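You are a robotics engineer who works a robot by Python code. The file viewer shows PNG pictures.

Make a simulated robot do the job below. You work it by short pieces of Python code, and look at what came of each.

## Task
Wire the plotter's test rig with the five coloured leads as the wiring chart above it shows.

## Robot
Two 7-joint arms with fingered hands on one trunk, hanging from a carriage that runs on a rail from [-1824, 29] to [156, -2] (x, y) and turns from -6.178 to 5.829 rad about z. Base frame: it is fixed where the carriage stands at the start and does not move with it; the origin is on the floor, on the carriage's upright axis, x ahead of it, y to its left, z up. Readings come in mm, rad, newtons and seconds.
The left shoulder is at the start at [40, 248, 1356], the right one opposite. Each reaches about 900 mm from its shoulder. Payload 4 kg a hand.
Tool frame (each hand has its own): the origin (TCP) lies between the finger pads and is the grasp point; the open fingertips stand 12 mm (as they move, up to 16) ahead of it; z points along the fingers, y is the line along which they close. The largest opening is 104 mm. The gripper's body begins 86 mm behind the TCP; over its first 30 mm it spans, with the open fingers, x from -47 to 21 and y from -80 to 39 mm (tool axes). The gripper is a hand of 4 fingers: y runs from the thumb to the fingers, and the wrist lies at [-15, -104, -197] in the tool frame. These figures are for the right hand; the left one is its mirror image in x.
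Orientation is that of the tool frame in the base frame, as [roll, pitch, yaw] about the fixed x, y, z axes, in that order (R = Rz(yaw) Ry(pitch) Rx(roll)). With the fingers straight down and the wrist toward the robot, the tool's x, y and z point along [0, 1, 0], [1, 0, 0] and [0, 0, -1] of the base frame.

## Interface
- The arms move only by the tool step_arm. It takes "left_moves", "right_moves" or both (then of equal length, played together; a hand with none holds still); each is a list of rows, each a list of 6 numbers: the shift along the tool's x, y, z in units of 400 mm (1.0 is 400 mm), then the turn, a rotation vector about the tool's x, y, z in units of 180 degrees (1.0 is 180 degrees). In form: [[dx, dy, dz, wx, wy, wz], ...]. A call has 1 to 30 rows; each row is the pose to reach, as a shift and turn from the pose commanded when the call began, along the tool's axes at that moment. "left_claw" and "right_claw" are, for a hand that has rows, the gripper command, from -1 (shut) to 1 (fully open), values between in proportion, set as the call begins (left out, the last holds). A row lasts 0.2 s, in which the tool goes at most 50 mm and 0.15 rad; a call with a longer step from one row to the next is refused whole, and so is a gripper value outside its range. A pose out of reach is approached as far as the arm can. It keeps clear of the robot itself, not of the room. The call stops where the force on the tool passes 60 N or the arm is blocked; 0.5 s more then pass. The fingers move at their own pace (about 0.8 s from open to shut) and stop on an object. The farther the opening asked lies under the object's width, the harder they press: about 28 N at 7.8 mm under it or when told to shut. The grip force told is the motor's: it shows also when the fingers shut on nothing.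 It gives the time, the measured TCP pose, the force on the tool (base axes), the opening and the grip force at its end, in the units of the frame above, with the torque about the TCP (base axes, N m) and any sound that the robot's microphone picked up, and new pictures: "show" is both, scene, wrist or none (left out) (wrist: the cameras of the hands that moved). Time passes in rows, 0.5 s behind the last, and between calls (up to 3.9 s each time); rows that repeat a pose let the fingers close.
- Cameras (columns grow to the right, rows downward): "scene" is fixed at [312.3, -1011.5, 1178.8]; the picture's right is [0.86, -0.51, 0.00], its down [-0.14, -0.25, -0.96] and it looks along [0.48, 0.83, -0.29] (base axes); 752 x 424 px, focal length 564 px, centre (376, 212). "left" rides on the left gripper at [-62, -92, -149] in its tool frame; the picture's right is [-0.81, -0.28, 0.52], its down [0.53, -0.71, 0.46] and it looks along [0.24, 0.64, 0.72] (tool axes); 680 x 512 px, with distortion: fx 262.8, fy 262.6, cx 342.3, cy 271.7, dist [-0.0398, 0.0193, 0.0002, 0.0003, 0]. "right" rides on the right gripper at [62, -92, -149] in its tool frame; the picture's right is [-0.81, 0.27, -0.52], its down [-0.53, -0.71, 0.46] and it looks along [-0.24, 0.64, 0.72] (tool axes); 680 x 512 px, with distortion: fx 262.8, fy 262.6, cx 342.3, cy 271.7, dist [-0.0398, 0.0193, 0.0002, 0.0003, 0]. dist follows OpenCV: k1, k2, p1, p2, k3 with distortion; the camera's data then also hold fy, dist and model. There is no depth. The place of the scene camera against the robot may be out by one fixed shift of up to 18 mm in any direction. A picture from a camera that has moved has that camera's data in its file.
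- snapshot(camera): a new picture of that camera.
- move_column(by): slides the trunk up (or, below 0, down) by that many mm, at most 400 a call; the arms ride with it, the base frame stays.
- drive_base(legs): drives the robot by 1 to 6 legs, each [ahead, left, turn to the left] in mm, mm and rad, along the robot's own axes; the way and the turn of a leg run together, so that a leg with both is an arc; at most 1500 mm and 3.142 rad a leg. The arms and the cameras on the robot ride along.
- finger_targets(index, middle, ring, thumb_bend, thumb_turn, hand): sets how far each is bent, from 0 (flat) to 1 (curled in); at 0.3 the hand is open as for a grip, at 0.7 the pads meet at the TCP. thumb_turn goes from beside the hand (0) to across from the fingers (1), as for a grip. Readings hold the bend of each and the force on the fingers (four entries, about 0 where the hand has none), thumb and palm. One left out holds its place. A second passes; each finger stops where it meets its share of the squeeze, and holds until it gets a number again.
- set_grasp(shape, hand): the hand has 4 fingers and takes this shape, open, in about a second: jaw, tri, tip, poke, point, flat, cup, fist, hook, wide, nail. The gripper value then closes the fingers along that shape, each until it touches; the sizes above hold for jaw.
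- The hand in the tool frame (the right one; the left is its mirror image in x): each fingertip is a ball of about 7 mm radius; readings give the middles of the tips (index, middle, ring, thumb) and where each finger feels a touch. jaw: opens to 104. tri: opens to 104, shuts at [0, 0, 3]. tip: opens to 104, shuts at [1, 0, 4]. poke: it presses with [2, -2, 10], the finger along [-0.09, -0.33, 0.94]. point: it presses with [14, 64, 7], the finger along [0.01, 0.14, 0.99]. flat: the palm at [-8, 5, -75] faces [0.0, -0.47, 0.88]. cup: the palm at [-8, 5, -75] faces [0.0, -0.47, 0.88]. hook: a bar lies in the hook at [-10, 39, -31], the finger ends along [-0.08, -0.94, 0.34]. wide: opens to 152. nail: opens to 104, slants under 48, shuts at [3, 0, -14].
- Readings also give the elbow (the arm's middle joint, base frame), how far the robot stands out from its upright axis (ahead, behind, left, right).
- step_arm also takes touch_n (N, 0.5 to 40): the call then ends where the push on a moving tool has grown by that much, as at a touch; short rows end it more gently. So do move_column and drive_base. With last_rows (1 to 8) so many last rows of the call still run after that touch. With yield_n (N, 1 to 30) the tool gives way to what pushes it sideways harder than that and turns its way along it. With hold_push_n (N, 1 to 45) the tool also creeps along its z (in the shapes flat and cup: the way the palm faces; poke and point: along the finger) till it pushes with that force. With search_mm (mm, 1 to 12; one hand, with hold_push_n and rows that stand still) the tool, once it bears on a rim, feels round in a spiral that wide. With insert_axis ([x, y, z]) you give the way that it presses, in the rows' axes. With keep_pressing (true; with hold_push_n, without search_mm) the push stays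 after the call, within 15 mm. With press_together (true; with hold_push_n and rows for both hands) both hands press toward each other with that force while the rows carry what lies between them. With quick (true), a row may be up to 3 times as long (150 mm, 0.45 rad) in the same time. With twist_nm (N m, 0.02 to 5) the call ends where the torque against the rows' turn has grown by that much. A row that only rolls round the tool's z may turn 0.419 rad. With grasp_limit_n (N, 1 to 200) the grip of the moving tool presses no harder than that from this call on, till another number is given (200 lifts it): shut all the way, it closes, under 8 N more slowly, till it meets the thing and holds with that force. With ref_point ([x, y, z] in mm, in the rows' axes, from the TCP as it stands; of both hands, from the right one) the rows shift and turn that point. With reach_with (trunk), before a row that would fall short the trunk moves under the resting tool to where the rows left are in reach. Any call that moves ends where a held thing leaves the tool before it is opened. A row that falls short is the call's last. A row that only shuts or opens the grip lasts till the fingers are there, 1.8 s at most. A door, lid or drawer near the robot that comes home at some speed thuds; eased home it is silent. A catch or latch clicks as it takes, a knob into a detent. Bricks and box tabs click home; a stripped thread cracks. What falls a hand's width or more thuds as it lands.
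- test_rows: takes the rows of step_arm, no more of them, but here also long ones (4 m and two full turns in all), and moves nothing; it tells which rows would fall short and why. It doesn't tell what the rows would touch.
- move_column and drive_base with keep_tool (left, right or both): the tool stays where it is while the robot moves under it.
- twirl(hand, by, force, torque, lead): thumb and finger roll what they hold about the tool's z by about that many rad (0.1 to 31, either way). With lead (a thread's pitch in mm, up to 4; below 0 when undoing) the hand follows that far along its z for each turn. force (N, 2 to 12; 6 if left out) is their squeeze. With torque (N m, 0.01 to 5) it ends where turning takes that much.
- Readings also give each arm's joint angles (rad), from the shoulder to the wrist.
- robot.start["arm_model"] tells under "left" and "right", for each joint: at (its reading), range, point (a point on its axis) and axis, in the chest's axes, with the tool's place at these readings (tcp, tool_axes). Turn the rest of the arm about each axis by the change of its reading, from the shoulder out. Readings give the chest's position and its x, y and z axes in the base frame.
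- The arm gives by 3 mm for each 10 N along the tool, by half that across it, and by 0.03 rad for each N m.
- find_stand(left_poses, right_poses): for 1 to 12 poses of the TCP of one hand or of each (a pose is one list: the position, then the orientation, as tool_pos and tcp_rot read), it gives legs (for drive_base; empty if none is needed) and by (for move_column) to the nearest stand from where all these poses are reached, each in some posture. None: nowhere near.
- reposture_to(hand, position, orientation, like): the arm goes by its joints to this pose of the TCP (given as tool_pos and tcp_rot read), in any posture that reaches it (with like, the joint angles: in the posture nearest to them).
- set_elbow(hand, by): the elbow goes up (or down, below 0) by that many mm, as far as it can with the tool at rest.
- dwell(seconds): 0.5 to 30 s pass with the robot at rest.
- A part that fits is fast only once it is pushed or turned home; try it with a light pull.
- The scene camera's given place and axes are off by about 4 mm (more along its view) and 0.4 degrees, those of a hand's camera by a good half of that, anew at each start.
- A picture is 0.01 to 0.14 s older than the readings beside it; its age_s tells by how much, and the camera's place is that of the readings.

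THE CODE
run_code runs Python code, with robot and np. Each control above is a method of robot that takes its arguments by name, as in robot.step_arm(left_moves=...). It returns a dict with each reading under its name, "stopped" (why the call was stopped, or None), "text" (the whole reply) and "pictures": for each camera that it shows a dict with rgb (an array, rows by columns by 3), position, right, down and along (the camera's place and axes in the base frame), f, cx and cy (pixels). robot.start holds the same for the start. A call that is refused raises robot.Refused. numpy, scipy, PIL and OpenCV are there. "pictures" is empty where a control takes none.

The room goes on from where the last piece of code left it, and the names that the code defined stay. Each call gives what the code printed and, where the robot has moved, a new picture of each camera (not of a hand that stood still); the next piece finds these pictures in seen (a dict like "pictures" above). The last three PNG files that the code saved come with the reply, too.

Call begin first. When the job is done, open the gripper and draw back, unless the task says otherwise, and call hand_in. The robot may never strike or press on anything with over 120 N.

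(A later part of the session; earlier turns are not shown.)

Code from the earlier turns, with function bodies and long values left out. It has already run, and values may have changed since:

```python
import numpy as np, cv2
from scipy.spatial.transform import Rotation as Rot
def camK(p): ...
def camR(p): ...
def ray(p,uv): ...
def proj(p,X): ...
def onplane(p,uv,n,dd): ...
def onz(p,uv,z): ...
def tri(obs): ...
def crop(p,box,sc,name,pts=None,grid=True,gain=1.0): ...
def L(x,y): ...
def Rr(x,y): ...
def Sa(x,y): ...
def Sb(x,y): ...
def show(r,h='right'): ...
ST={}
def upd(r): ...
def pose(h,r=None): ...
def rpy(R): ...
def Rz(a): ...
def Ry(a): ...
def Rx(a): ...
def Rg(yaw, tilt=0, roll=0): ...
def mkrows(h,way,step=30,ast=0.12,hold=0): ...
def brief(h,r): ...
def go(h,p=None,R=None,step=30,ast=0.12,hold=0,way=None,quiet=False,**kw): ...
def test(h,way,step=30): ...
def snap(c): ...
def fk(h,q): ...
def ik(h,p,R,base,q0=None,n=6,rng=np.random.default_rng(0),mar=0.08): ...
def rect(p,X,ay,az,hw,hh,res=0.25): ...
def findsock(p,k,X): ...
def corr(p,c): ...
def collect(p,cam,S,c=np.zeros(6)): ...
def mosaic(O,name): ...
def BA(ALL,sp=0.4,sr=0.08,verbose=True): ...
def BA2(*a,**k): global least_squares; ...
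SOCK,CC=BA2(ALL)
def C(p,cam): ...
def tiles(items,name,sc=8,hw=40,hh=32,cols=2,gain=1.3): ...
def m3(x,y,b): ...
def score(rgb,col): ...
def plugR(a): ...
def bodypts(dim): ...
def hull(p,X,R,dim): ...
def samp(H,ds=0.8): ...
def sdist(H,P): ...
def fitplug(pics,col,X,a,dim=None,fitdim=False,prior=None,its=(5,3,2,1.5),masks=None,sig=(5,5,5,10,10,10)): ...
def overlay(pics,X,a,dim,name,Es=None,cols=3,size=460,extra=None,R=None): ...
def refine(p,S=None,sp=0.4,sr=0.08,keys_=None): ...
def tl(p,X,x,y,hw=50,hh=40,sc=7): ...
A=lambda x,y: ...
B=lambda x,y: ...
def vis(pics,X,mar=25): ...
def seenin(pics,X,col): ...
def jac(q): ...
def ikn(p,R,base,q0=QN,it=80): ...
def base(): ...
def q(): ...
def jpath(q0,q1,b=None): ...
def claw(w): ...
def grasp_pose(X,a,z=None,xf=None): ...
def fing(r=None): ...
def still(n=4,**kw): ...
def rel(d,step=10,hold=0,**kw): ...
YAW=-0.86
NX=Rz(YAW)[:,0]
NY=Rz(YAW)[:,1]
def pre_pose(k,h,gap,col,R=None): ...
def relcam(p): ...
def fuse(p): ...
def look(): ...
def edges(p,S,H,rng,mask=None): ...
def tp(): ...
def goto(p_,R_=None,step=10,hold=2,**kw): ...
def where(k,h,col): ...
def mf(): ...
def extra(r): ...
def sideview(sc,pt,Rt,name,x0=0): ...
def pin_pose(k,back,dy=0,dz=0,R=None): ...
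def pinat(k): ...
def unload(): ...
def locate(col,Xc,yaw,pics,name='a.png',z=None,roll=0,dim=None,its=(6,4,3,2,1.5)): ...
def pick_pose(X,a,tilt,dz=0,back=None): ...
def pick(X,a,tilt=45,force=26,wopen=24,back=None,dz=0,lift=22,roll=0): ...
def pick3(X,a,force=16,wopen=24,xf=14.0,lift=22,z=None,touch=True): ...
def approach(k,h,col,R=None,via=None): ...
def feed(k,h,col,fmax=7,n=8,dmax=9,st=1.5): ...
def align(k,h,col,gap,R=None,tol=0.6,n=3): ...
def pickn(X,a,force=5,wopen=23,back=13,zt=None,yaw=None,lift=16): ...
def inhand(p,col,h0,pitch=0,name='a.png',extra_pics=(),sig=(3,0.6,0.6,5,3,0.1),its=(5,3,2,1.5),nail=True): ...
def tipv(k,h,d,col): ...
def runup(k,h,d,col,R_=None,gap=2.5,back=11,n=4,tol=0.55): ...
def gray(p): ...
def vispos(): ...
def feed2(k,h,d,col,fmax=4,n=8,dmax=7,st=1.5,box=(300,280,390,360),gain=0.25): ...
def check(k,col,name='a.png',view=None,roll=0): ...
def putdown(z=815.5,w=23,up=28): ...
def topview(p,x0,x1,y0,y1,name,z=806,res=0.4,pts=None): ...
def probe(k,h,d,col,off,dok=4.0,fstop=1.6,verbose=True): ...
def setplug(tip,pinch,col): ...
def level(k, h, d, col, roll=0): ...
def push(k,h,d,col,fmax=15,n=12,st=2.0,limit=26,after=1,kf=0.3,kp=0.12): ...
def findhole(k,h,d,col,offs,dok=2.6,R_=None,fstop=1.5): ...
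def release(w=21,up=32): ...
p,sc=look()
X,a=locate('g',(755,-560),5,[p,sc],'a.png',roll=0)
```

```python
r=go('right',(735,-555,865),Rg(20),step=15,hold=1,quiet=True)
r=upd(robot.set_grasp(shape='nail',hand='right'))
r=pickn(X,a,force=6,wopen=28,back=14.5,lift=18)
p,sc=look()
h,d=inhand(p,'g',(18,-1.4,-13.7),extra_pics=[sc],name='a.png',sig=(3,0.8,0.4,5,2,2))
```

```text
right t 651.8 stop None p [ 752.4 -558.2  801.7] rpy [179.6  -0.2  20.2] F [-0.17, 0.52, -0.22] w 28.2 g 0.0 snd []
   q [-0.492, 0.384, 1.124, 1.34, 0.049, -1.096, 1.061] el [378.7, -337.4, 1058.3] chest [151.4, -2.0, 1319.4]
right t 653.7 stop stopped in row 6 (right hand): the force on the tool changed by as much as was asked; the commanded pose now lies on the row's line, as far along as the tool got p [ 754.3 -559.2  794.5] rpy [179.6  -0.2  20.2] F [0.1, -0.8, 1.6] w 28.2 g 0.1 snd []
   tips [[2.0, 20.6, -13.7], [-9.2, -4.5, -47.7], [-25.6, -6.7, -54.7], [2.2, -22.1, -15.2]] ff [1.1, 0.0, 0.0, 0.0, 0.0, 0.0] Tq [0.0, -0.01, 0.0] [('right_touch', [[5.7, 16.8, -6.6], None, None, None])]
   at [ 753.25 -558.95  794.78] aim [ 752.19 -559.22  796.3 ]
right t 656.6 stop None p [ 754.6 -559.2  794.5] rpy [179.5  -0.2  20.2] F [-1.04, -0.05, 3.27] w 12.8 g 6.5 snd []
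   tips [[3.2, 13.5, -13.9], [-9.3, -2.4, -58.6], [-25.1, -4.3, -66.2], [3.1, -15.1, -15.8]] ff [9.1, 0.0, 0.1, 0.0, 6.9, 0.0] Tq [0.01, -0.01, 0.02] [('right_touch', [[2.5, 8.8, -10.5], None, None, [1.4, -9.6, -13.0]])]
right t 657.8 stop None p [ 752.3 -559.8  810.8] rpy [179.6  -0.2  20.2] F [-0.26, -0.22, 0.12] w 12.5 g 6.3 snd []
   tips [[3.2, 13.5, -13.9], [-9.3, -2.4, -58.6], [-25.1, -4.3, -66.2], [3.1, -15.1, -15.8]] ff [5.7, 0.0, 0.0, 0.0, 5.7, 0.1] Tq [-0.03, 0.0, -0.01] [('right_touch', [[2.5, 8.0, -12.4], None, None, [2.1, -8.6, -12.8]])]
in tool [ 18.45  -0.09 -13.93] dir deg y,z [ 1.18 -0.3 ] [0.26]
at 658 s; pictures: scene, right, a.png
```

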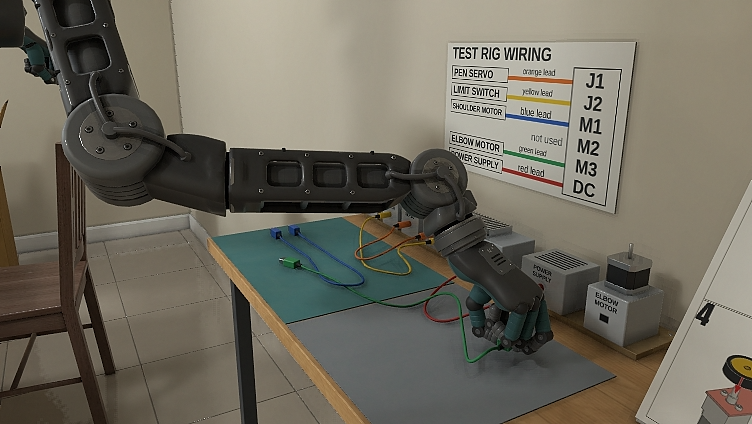

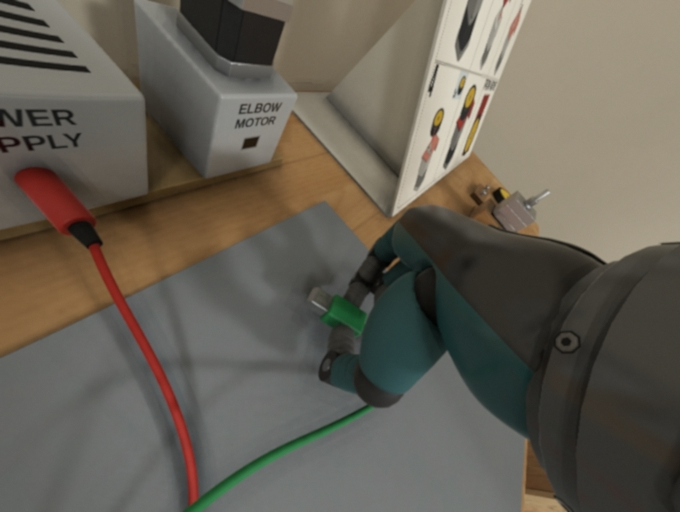

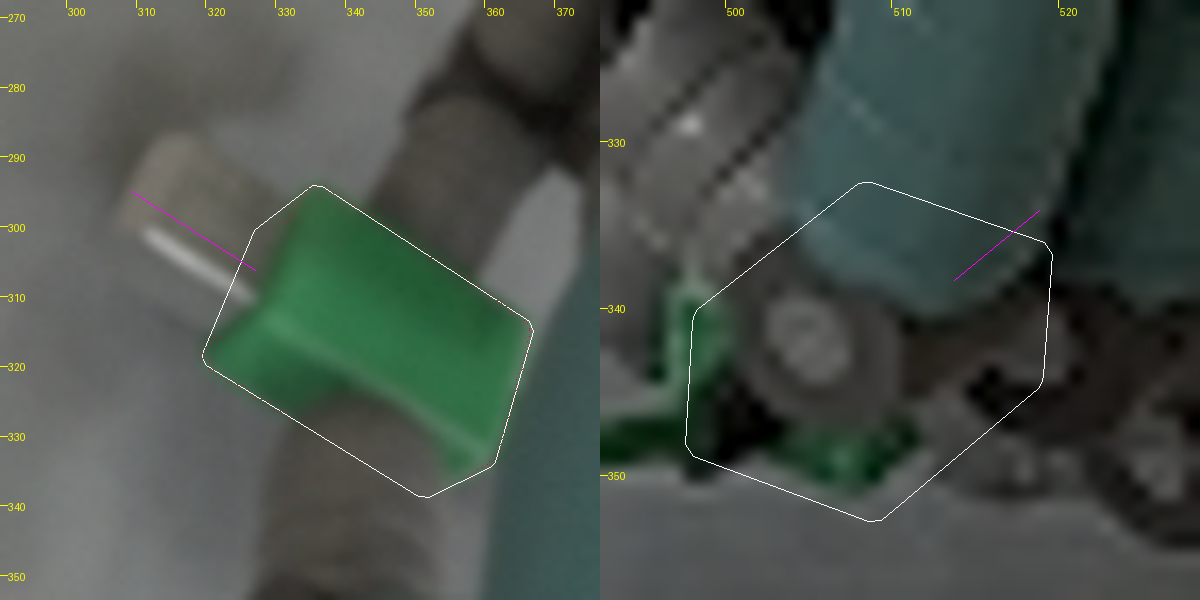

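```python
h=np.array([18.6,-0.7,-14.9]); d=np.array([1,0.02,-0.005]); d/=np.linalg.norm(d)
k='EL'; col='g'
R_=Rg(YAW+1.1)
tipt=h+d*13.5
pg=SOCK[k]-NX*9-R_@tipt
print(pg, test('right',[(pg-NX*40,R_),(pg,R_),(pg+NX*26,R_)]))
r=go('right',way=[((765,-565,826),Rg(15)),(pg-NX*30,R_)],step=12,hold=1,quiet=True)
r=goto(pg,R_,step=6); q(); fing()
p,sc=look(); p=refine(p)
h2,d2=inhand(p,'g',h,extra_pics=[sc],name='a.png',sig=(3,0.5,0.4,5,2,2))
print(tipv(k,h,d,col), proj(p,SOCK[k]))
crop(p,(270,240,390,350),7,'b.png',gain=1.3)
```

```text
[ 847.39 -588.33  822.44] every row is in reach
right fingertips at the last pose, as now bent (base frame): [[876.0, -601.0, 837.0], [864.0, -586.0, 882.0], [848.0, -585.0, 890.0], [876.0, -573.0, 839.0]]
right t 661.5 stop None p [ 848.1 -586.9  821.7] rpy [-180.     0.2    0.1] F [-0.21, 0.0, -0.34] w 12.0 g 5.8 snd []
   q [-0.124, 0.794, 1.016, 0.702, -0.129, -1.164, 1.326] el [533.4, -325.1, 1110.9] chest [151.2, -1.9, 1319.3]
   tips [[3.3, 12.6, -13.0], [-9.3, -2.4, -58.6], [-25.1, -4.3, -66.2], [1.8, -14.9, -15.4]] ff [6.3, 0.0, 0.0, 0.1, 6.1, 0.0] Tq [0.01, -0.03, 0.0] [('right_touch', [[1.8, 7.9, -11.2], None, None, [0.9, -9.2, -12.9]])]
in tool [ 18.88  -0.77 -14.9 ] dir deg y,z [ 0.11 -0.21] [0.33]
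[-8.36  1.93 -1.16] [299.94 284.53]
at 662 s; pictures: scene, right, a.png, b.png
```

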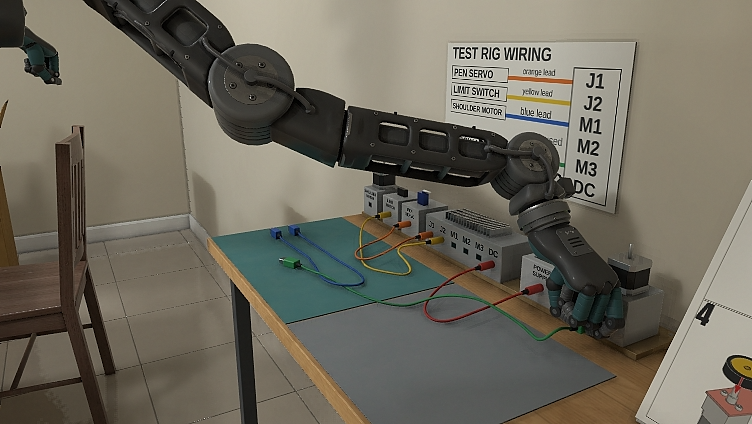

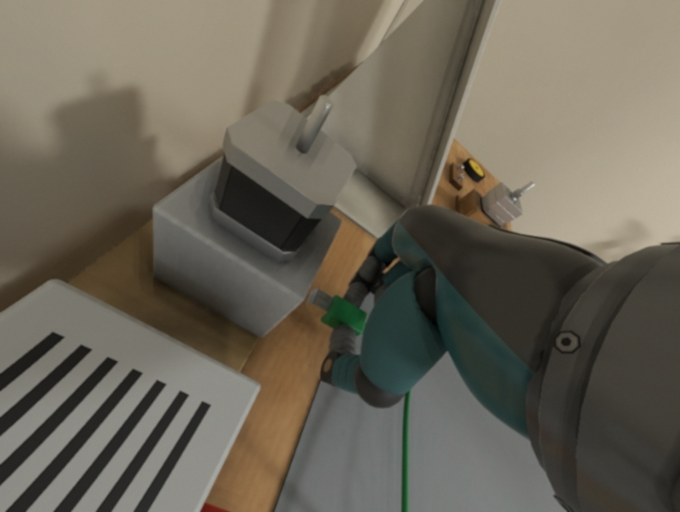

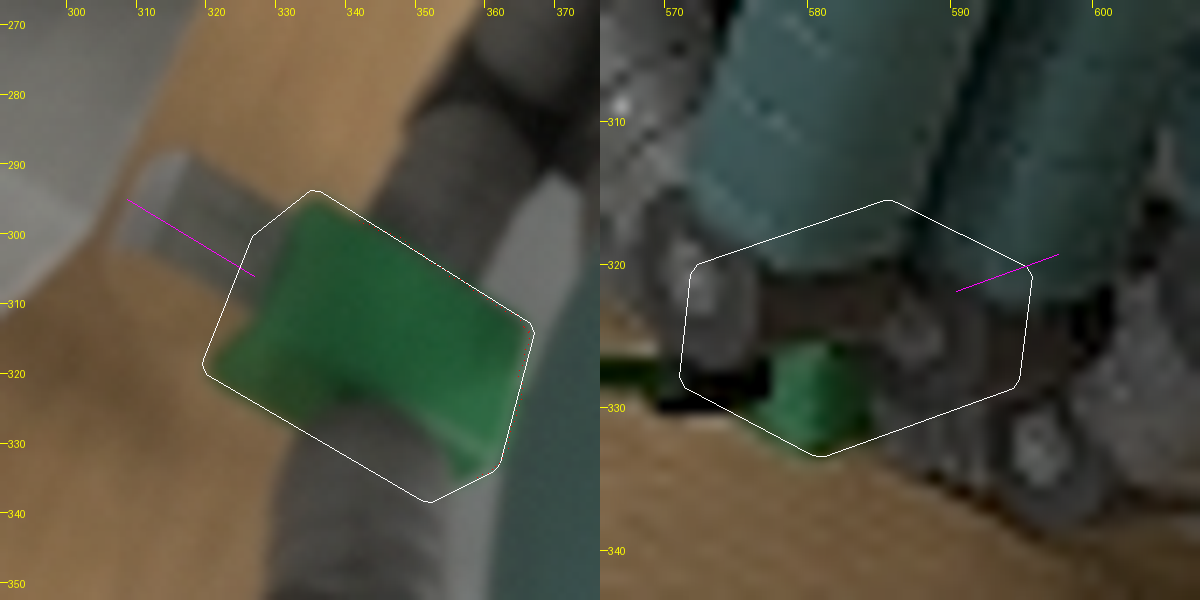

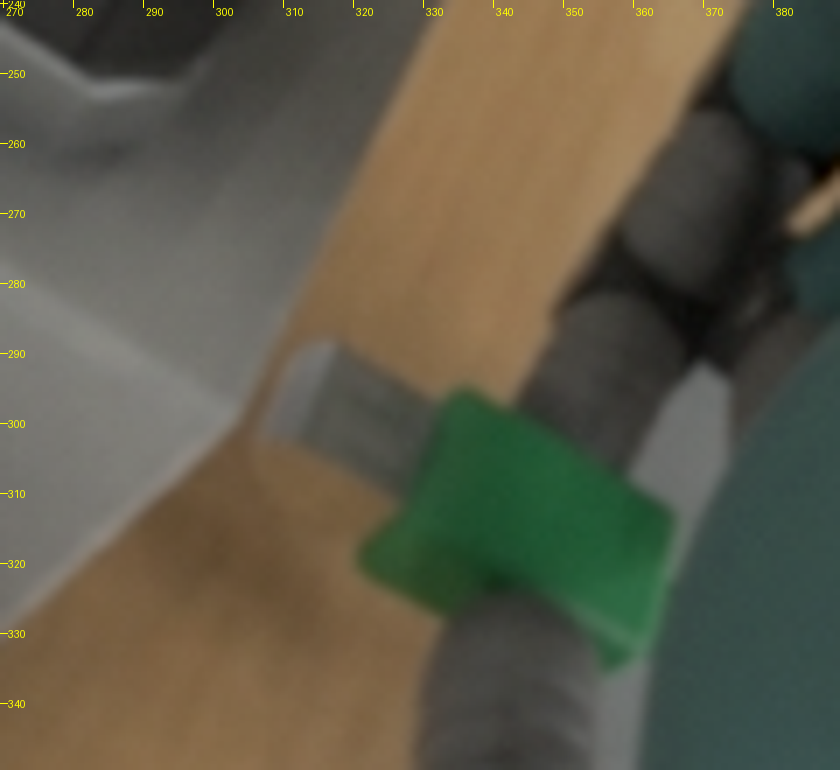

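```python
h,d=h2,d2
R_=Rg(YAW+0.1)
off=findhole(k,h,d,col,[(0,0)],R_=R_); print(off); fing()
p,sc=look(); crop(p,(270,240,390,350),7,'b.png',gain=1.3)
```

```text
probe [0. 0.] -> depth 6.38 lat [-0.93 -0.69] F [-2.66 -0.62 -0.06] g 5.8
(0, 0)
   tips [[3.3, 12.6, -13.0], [-9.3, -2.4, -58.6], [-25.1, -4.3, -66.2], [1.0, -15.4, -14.8]] ff [5.7, 0.0, 0.1, 0.1, 5.3, 0.0] Tq [0.03, -0.07, -0.01] [('right_touch', [[1.7, 7.9, -12.1], None, None, [0.4, -8.5, -15.7]])]
at 670 s; pictures: scene, right, b.png
```

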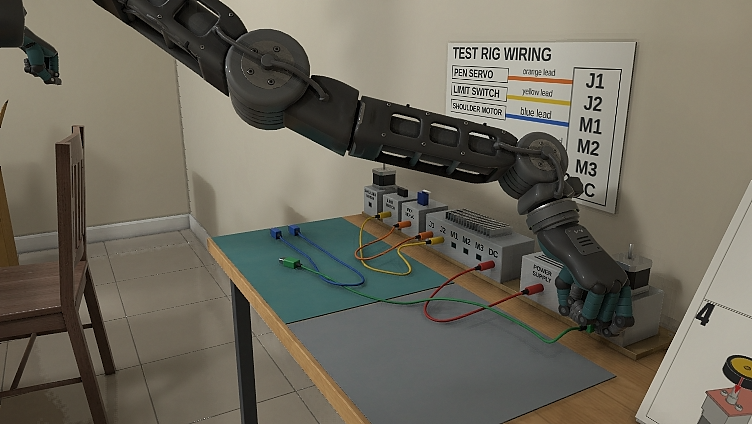

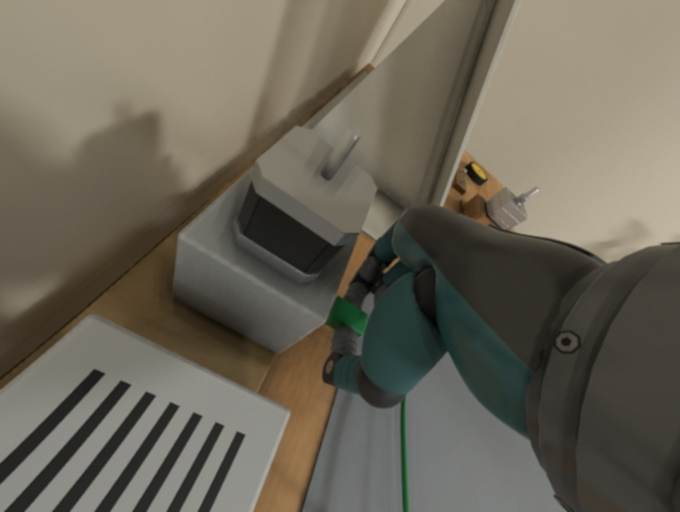

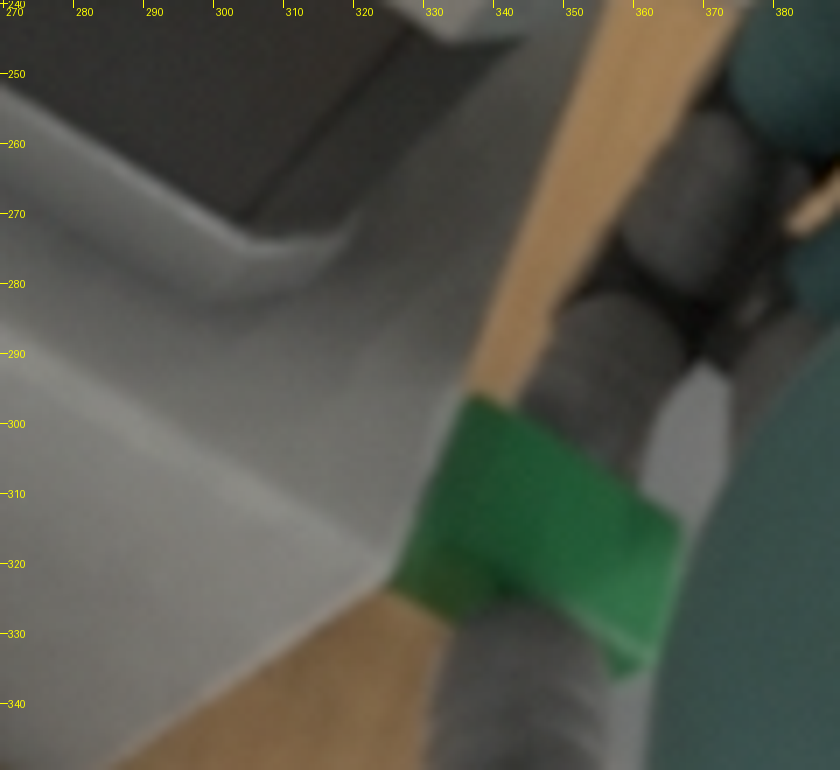

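```python
s=push(k,h,d,col,fmax=6,n=2,limit=14,st=1.5)
if not s: s=push(k,h,d,col,fmax=17,n=12,limit=26)
print(s); fing()
```

```text
0 tip [ 6.48 -1.12 -1.03] F [-3.49  0.07 -0.19] w 12.3 g 14.0 None None [2.6, 13.0, -13.3] [1.0, -15.4, -14.8]
1 tip [ 6.65 -0.98 -1.27] F [-5.39 -0.72 -0.22] w 12.3 g 14.2 None None [2.6, 13.0, -13.3] [1.0, -15.4, -14.8]
0 tip [ 6.66 -1.95 -2.23] F [-7.44 -1.18  0.26] w 10.9 g 25.7 None None [3.3, 12.0, -13.0] [1.0, -15.4, -14.8]
1 tip [10.27 -0.99 -1.23] F [-7.37 -1.19  0.58] w 10.7 g 25.7 None None [3.3, 12.0, -13.0] [1.1, -13.7, -14.6]
2 tip [10.51 -1.21 -1.66] F [-11.2    1.31   2.67] w 10.6 g 25.9 None None [3.5, 11.5, -14.3] [1.1, -13.7, -14.6]
3 tip [10.53 -1.55 -1.82] F [-13.56   1.54   1.9 ] w 10.7 g 26.5 None None [3.5, 11.5, -14.3] [1.1, -13.7, -14.6]
4 tip [10.93 -1.53 -2.4 ] F [-17.19   1.7    2.95] w 10.8 g 26.4 None None [3.5, 11.5, -14.3] [1.5, -14.5, -15.3]
False
   tips [[3.5, 11.5, -14.3], [-9.3, -2.4, -58.6], [-25.1, -4.3, -66.2], [1.5, -14.5, -15.3]] ff [23.1, 0.1, 0.1, 0.0, 25.6, 0.1] Tq [-0.16, -0.21, 0.02] [('right_touch', [[1.1, 7.2, -10.9], None, None, [0.6, -10.2, -16.0]])]
at 678 s; pictures: scene, right
```

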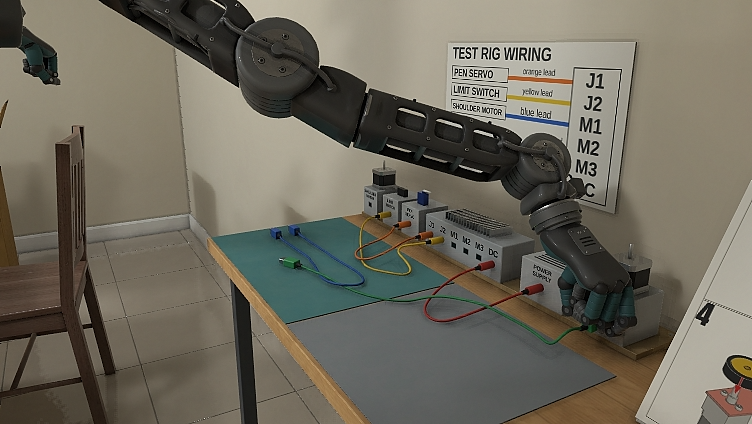

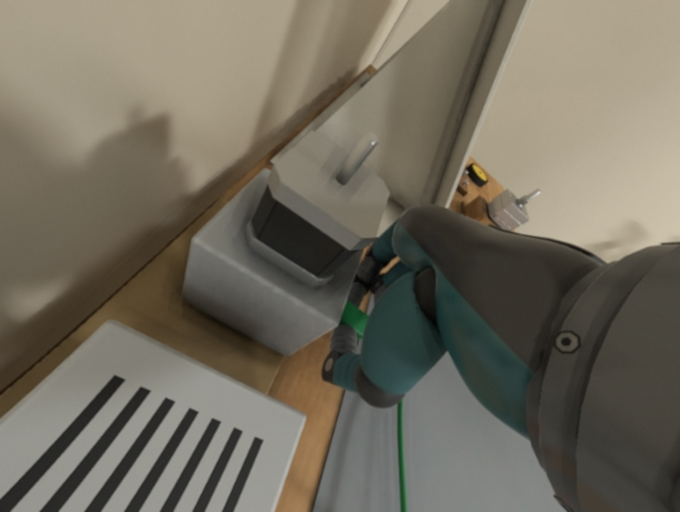

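```python
def TQ(r=None):
    r=ST if r is None else r
    for kk in r:
        if 'torque' in kk and kk.startswith('right'): return np.array(r[kk])
def FM(r=None):
    r=ST if r is None else r
    return np.array(r.get('right_mean force',r['right_force']))
print([kk for kk in ST if kk.startswith('right')])
def rotabout(pt_tool,rv_deg,dp=(0,0,0),hold=3,**kw):
    # rotate about a point given in tool frame by rotation vector in base axes
    p0,R0=pose('right'); Rd=Rot.from_rotvec(np.radians(rv_deg)).as_matrix()
    c=p0+R0@pt_tool; Rn=Rd@R0
    pr=np.array(pt_tool,float)
    rv=R0.T@np.radians(rv_deg)/np.pi; sh=R0.T@np.array(dp,float)/400
    row=list(sh)+list(rv)
    r=upd(robot.step_arm(right_moves=[row]*(1+hold),ref_point=list(pr),**kw)); return r
r=rel(-NX*4+np.array([0,0,0.7]),step=2,hold=3); print(TQ(),tipv(k,h,d,col))
for i in range(4):
    t=TQ()@NX
    if abs(t)<0.04: break
    r=rotabout(h,NX*np.sign(t)*1.0); print(i,TQ(),FM(),tipv(k,h,d,col),ST['right_touch'])
```

```text
['right_tool_pos', 'right_tcp_rot', 'right_force', 'right_mean force', 'right_wrist_torque', 'right_grip_width', 'right_grip_force', 'right_shape', 'right_bend', 'right_finger forces', 'right_fingertips', 'right_joint angles', 'right_elbow', "right joints allow a turn about the tool's z of", 'right hand out of reach, approached as far as the arm can', 'right_touch']
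right t 678.9 stop None p [ 867.2 -589.   820.5] rpy [179.7  -0.1  -0.3] F [-9.11, 0.71, -0.91] w 10.6 g 26.2 snd []
[-0.09 -0.09  0.01] [10.92 -0.47 -1.06]
0 [-0.04 -0.09  0.05] [-8.58  0.74  0.18] [10.61  0.11 -1.9 ] [[3.6, 8.3, -12.1], None, None, [3.2, -9.5, -14.9]]
at 680 s; pictures: scene
```

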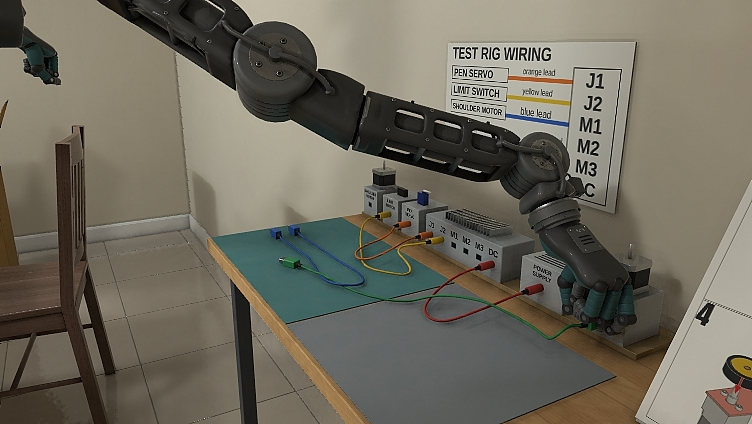

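```python
def push2(k,h,d,col,fmax=20,n=10,st=1.6,limit=26,kf=0.25,kt=10,after=1):
    snapd=False; left=after
    for i in range(n):
        F_=FM(); R0=pose('right')[1]; c=np.array(h)+np.array(d)*4
        tc=TQ()-np.cross(R0@c/1000,F_)
        rv=np.clip(tc*kt,-0.7,0.7)*np.array([1,0.5,0.5])
        dp=NX*st+NY*np.clip(kf*(F_@NY),-.7,.7)+np.array([0,0,np.clip(kf*F_[2],-.7,.7)])
        r=rotabout(c,rv,dp,grasp_limit_n=limit)
        F_=FM(); tc=TQ()-np.cross(R0@c/1000,F_)
        print(i,'tip',tipv(k,h,d,col),'F',F_,'tc',tc,'w',r['right_grip_width'],'g',r['right_grip_force'],r['stopped'],r.get('heard'))
        if r.get('heard'): snapd=True
        if snapd:
            if left==0: break
            left-=1
        if r['stopped'] or -F_@NX>fmax: break
    return snapd
s=push2(k,h,d,col,fmax=20); print(s); fing()
```

```text
0 tip [10.93  0.2  -1.78] F [-9.76  0.97 -0.33] tc [-0.05  0.03  0.01] w 10.3 g 26.0 None None
1 tip [11.83 -0.04 -2.03] F [-13.07   1.97   0.68] tc [-0.03  0.04 -0.02] w 10.4 g 26.2 None None
2 tip [11.99 -0.18 -1.73] F [-14.35   1.78   1.84] tc [ 0.    0.03 -0.07] w 10.4 g 25.9 None None
3 tip [16.1  -0.1  -0.86] F [-10.91  -0.36  -1.02] tc [0.02 0.05 0.01] w 10.3 g 25.5 None snap
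4 tip [16.85 -0.59 -1.06] F [-13.19   0.07   0.63] tc [0.02 0.07 0.05] w 10.4 g 25.6 None None
True
   tips [[3.5, 11.5, -14.3], [-9.3, -2.4, -58.6], [-25.1, -4.3, -66.2], [2.2, -14.2, -15.7]] ff [23.3, 0.0, 0.0, 0.1, 25.8, 0.0] Tq [0.02, -0.14, 0.07] [('right_touch', [[3.0, 7.6, -11.7], None, None, [2.1, -9.0, -13.0]])]
at 684 s; pictures: scene, right
```

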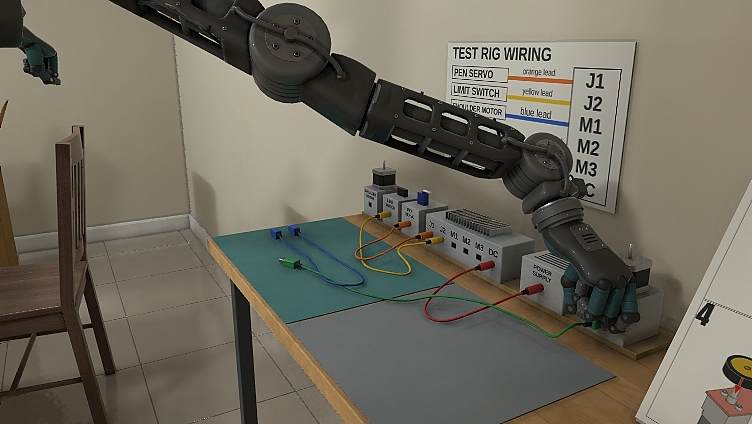

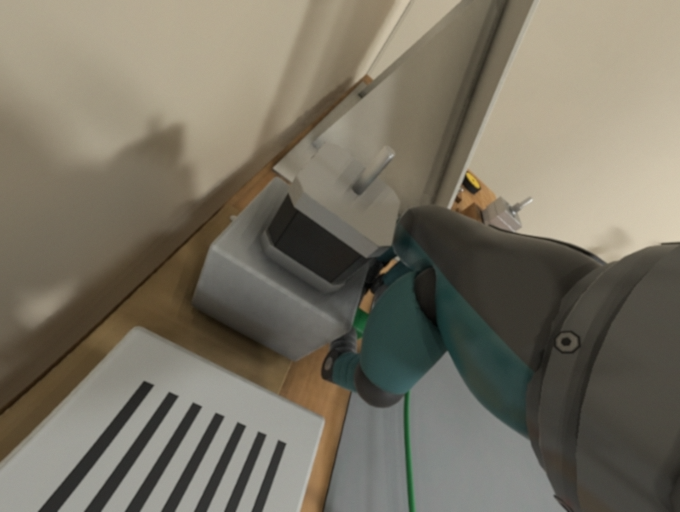

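```python
release(w=27,up=32)
check('EL','g',view=((790,-600,878),Rg(20,10)))
p,sc=look(); topview(sc,540,900,-640,90,'c.png',res=.5)
```

```text
right t 685.7 stop None p [ 871.5 -589.3  823.3] rpy [178.    0.6  -0.5] F [-2.2, -1.95, -4.11] w 9.9 g 26.1 snd []
right t 688.1 stop None p [ 871.7 -589.8  823.4] rpy [177.9   0.8  -0.2] F [-0.68, 0.36, -0.17] w 27.9 g 0.1 snd []
right t 690.0 stop None p [ 862.5 -586.5  860.3] rpy [177.8   0.9  -0.8] F [-0.3, 0.1, 0.3] w 27.9 g 0.1 snd []
EL front vs socket [-0.09  0.5  -0.09] [-3.26 -0.1   3.37] [0.24, 0.21]
at 691 s; pictures: scene, right, a.png, c.png
```

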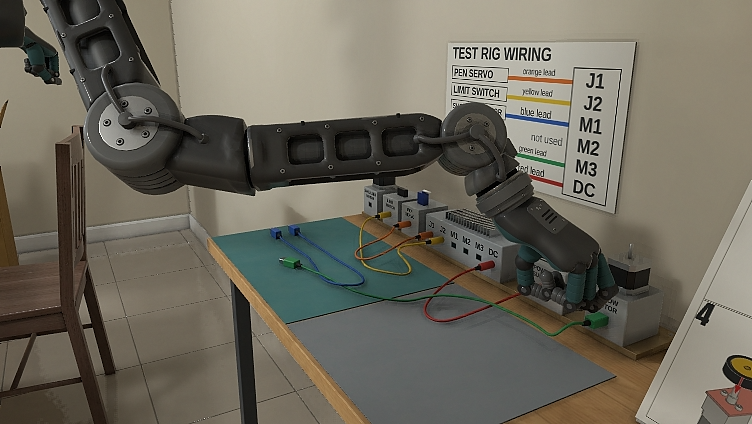

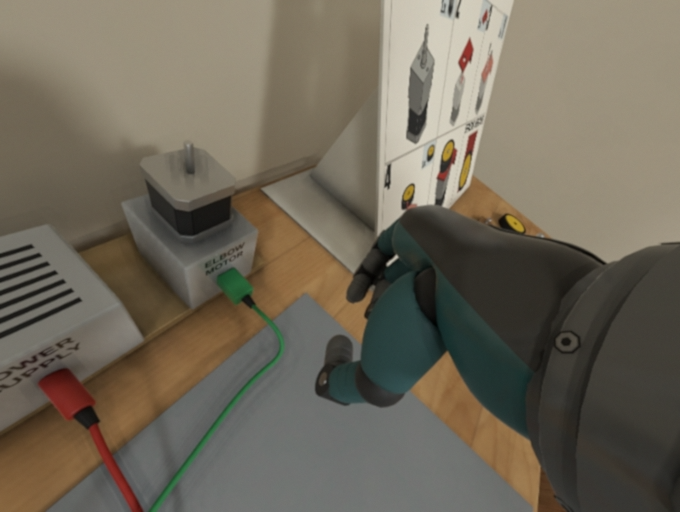

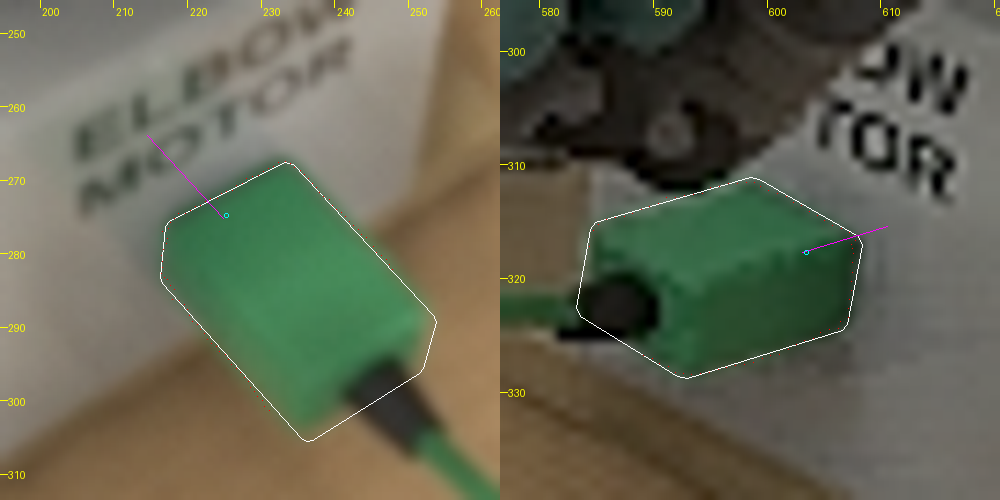

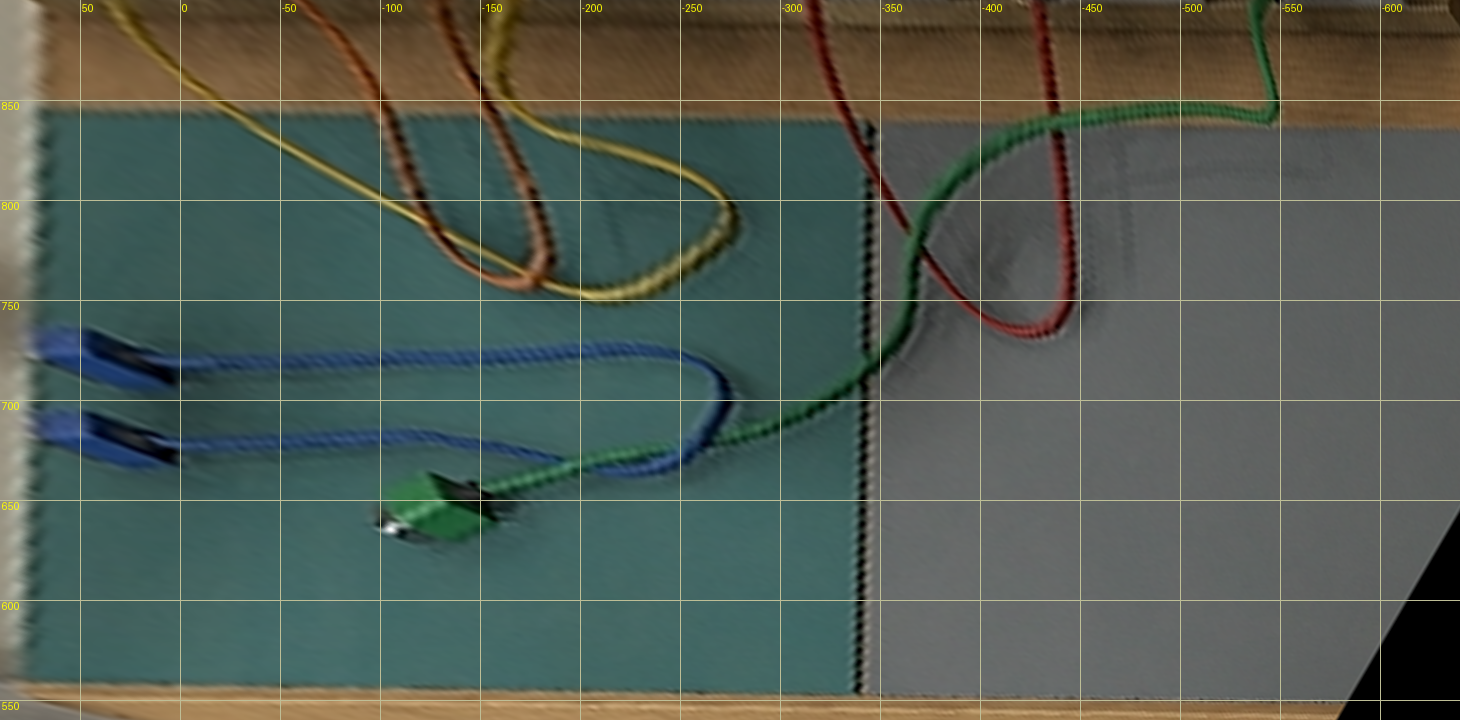

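```python
way=[((740,-480,900),Rg(35)),((700,-330,900),Rg(65)),((675,-200,880),Rg(100))]
print(test('right',way+[((712,-35,865),Rg(90)),((712,18,819),Rg(90))]))
r=go('right',way=way[:1],step=25,quiet=True)
r=upd(robot.set_grasp(shape='tri',hand='right'))
r=go('right',way=way[1:],step=25,ast=0.1,hold=2,claw=claw(26)); q(); fing()
p,sc=look()
Xg,ag=locate('g',(645,-135),120,[p,sc],'a.png',roll=0)
```

```text
every row is in reach
right fingertips at the last pose, as now bent (base frame): [[733.0, 22.0, 832.0], [708.0, 11.0, 866.0], [705.0, -5.0, 874.0], [690.0, 22.0, 833.0]]
right t 697.3 stop None p [ 673.7 -202.8  880. ] rpy [-180.    -0.1  100. ] F [-0.13, 0.35, -0.01] w 25.4 g 0.0 snd []
   q [-0.895, 0.145, 0.7, 2.29, 0.433, -0.948, 0.29] el [244.9, -360.6, 1100.8] chest [149.9, -2.6, 1319.3]
   tips [[8.9, 20.2, 4.5], [-8.5, 19.8, 4.7], [-24.9, -7.0, -54.2], [0.1, -21.7, 2.7]] ff [0.0, 0.0, 0.0, 0.0, 0.0, 0.0] Tq [0.02, 0.01, -0.01] [('right_touch', [[1.8, 7.7, -12.4], None, None, [4.9, -8.7, -13.1]])]
plug front [ 636.68 -129.6   810.09] angles [115.3   -0.27   0.35] [0.25, 0.3]
at 697 s; pictures: scene, right, a.png
```

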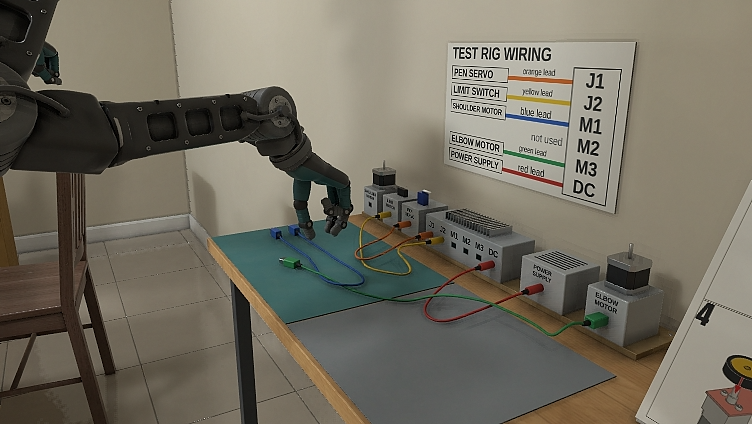

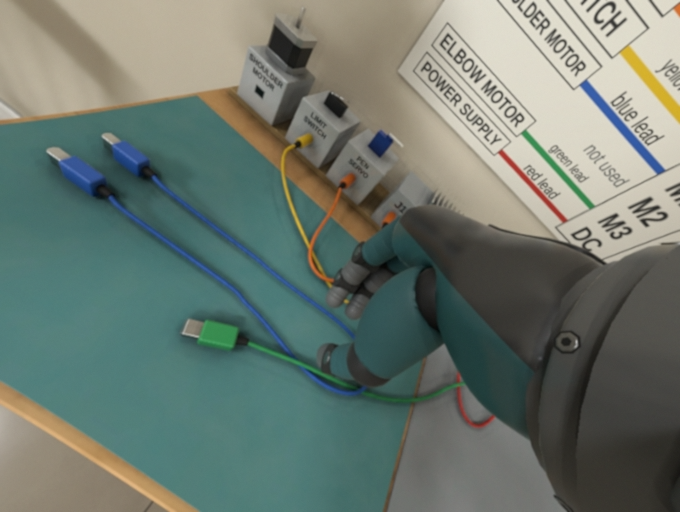

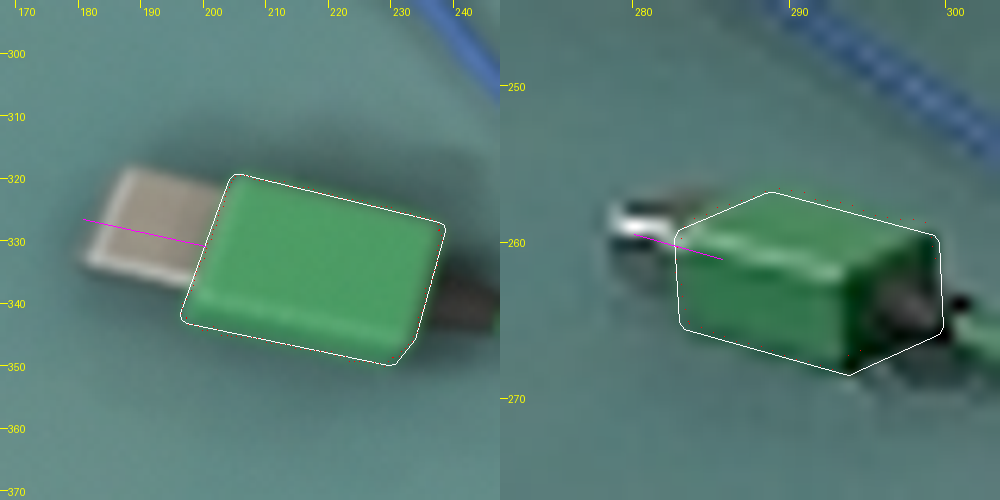

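```python
r=go('right',(705,-45,862),Rg(90),step=20,hold=2); q()
p,sc=look()
Xb1,ab1=locate('b',(712,19),90,[p,sc],'a.png',roll=90)
Xb2,ab2=locate('b',(671,17),90,[p,sc],'b.png',roll=90)
crop(p,(300,320,400,400),9,'c.png',gain=1.6)
```

```text
right t 699.7 stop None p [703.8 -45.6 863. ] rpy [179.9   0.1  90.4] F [0.48, 0.36, 0.04] w 25.4 g 0.1 snd []
   q [-0.487, 0.23, 0.257, 2.192, -0.11, -1.264, 0.757] el [334.7, -290.5, 1029.1] chest [150.0, -2.8, 1319.6]
plug front [713.35  32.03 811.91] angles [93.23  0.1  90.87] [0.24, 0.36]
plug front [673.35  30.07 811.9 ] angles [93.48  0.11 91.24] [0.23, 0.31]
at 700 s; pictures: scene, right, a.png, b.png, c.png
```

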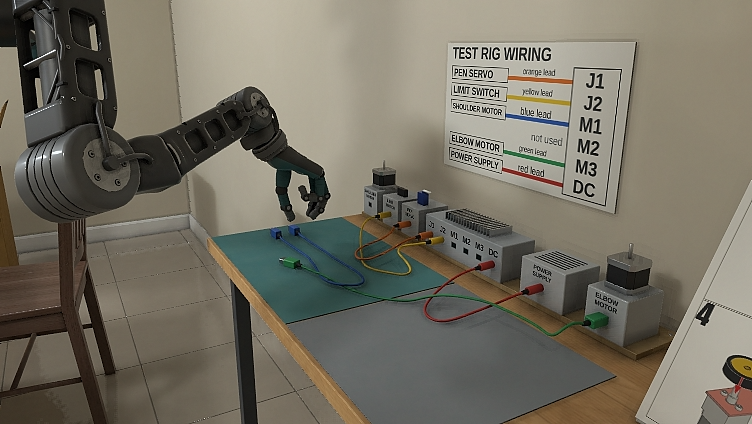

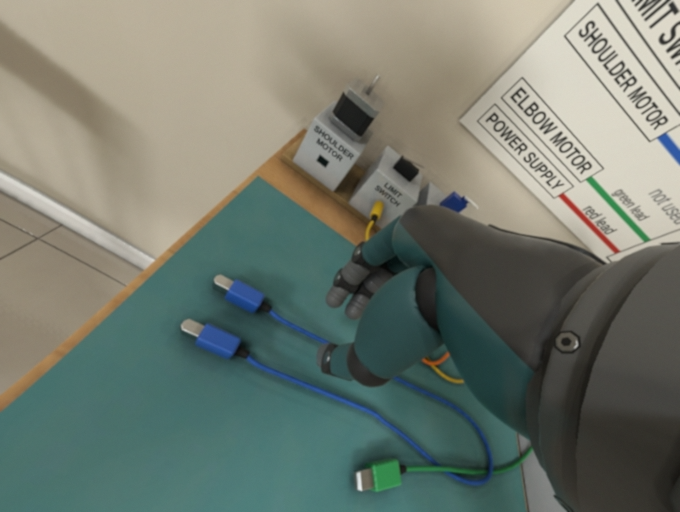

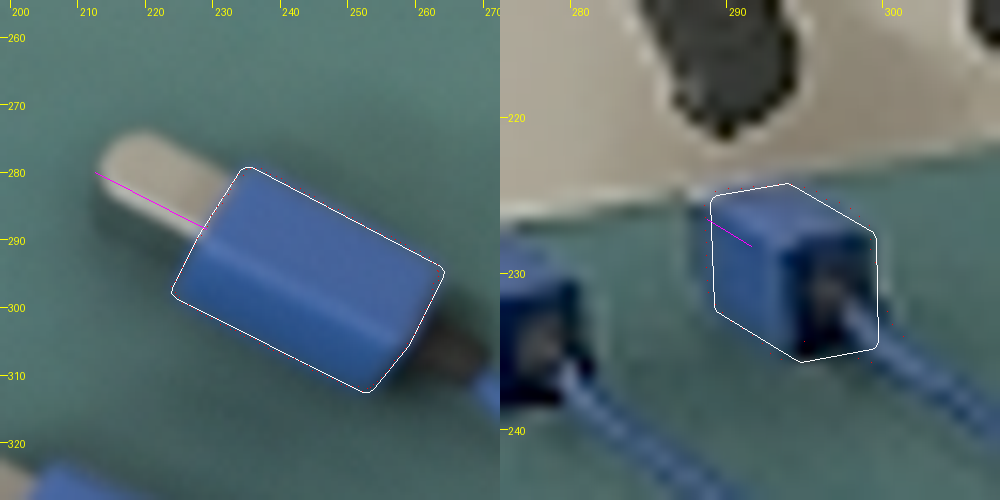

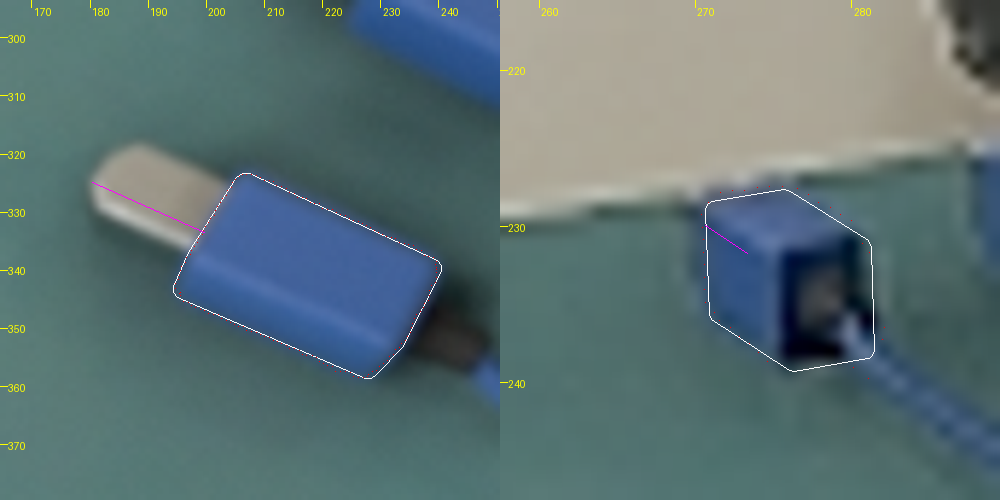

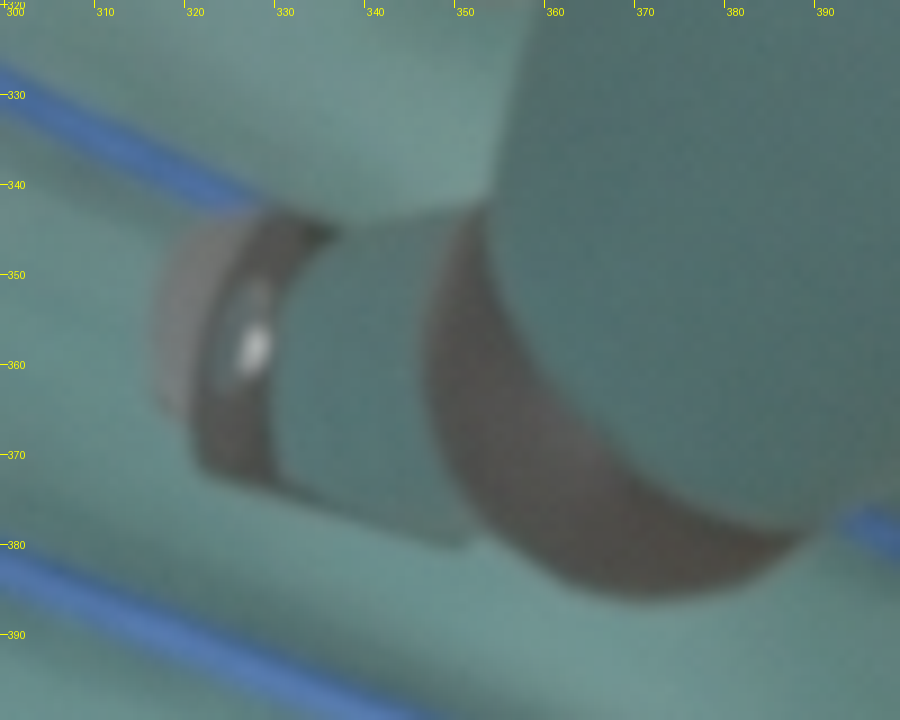

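```python
r=pick3(Xb1,ab1,force=8,wopen=24,xf=13.5,lift=22,z=819.1,touch=False)
p,sc=look(); crop(p,(260,250,420,390),5,'a.png',gain=1.3)
way=[((722,-10,895),Rg(85)),((740,-110,920),Rg(60)),((745,-250,925),Rg(35)),((710,-400,925),Rg(15)),((620,-540,905),Rg(0))]
print(test('right',way))
```

```text
right t 702.0 stop None p [712.5  21.1 825.9] rpy [-180.     0.1   93. ] F [-0.09, 0.12, 0.03] w 23.8 g 0.1 snd []
   q [-0.326, 0.209, 0.11, 2.009, -0.215, -1.225, 0.794] el [356.1, -247.1, 1011.3] chest [150.0, -2.5, 1319.5]
right t 703.6 stop None p [716.9  18.5 821.3] rpy [-180.     0.1   93. ] F [-0.04, 0.13, 0.26] w 23.8 g 0.0 snd []
   tips [[8.6, 19.2, 3.8], [-8.7, 18.9, 3.8], [-24.9, -7.0, -54.2], [0.1, -19.6, 2.9]] ff [0.1, 0.0, 0.0, 0.0, 0.1, 0.1] Tq [0.0, 0.01, 0.0] [('right_touch', [[1.8, 7.7, -12.4], None, None, [4.9, -8.7, -13.1]])]
   at [716.5   19.74 820.57] aim [714.11  18.55 819.1 ]
right t 705.4 stop None p [716.8  18.6 821.3] rpy [-180.     0.1   93. ] F [-0.03, -0.09, 0.08] w 7.2 g 7.9 snd []
   tips [[9.6, 9.2, 4.0], [-9.5, 10.7, 3.9], [-24.7, -6.0, -63.2], [0.8, -14.4, 2.8]] ff [4.5, 3.8, 0.0, 0.1, 8.3, 0.1] Tq [0.04, -0.01, -0.02] [('right_touch', [[8.4, 3.5, 4.0], [-9.4, 5.4, 4.2], None, [0.3, -7.6, 2.0]])]
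right t 706.7 stop None p [715.4  19.4 841.7] rpy [-180.     0.2   93. ] F [-0.13, -0.05, -0.19] w 7.1 g 8.4 snd []
   tips [[9.6, 9.2, 4.0], [-9.5, 10.7, 3.9], [-24.8, -4.2, -65.7], [0.8, -14.4, 2.8]] ff [4.5, 3.8, 0.1, 0.0, 8.1, 0.0] Tq [-0.02, 0.01, -0.03] [('right_touch', [[8.1, 3.5, 4.1], [-8.1, 5.1, 4.0], None, [-0.4, -8.3, 2.9]])]
every row is in reach
right fingertips at the last pose, as now bent (base frame): [[629.0, -550.0, 899.0], [611.0, -551.0, 899.0], [596.0, -536.0, 969.0], [620.0, -527.0, 900.0]]
at 707 s; pictures: scene, right, a.png
```

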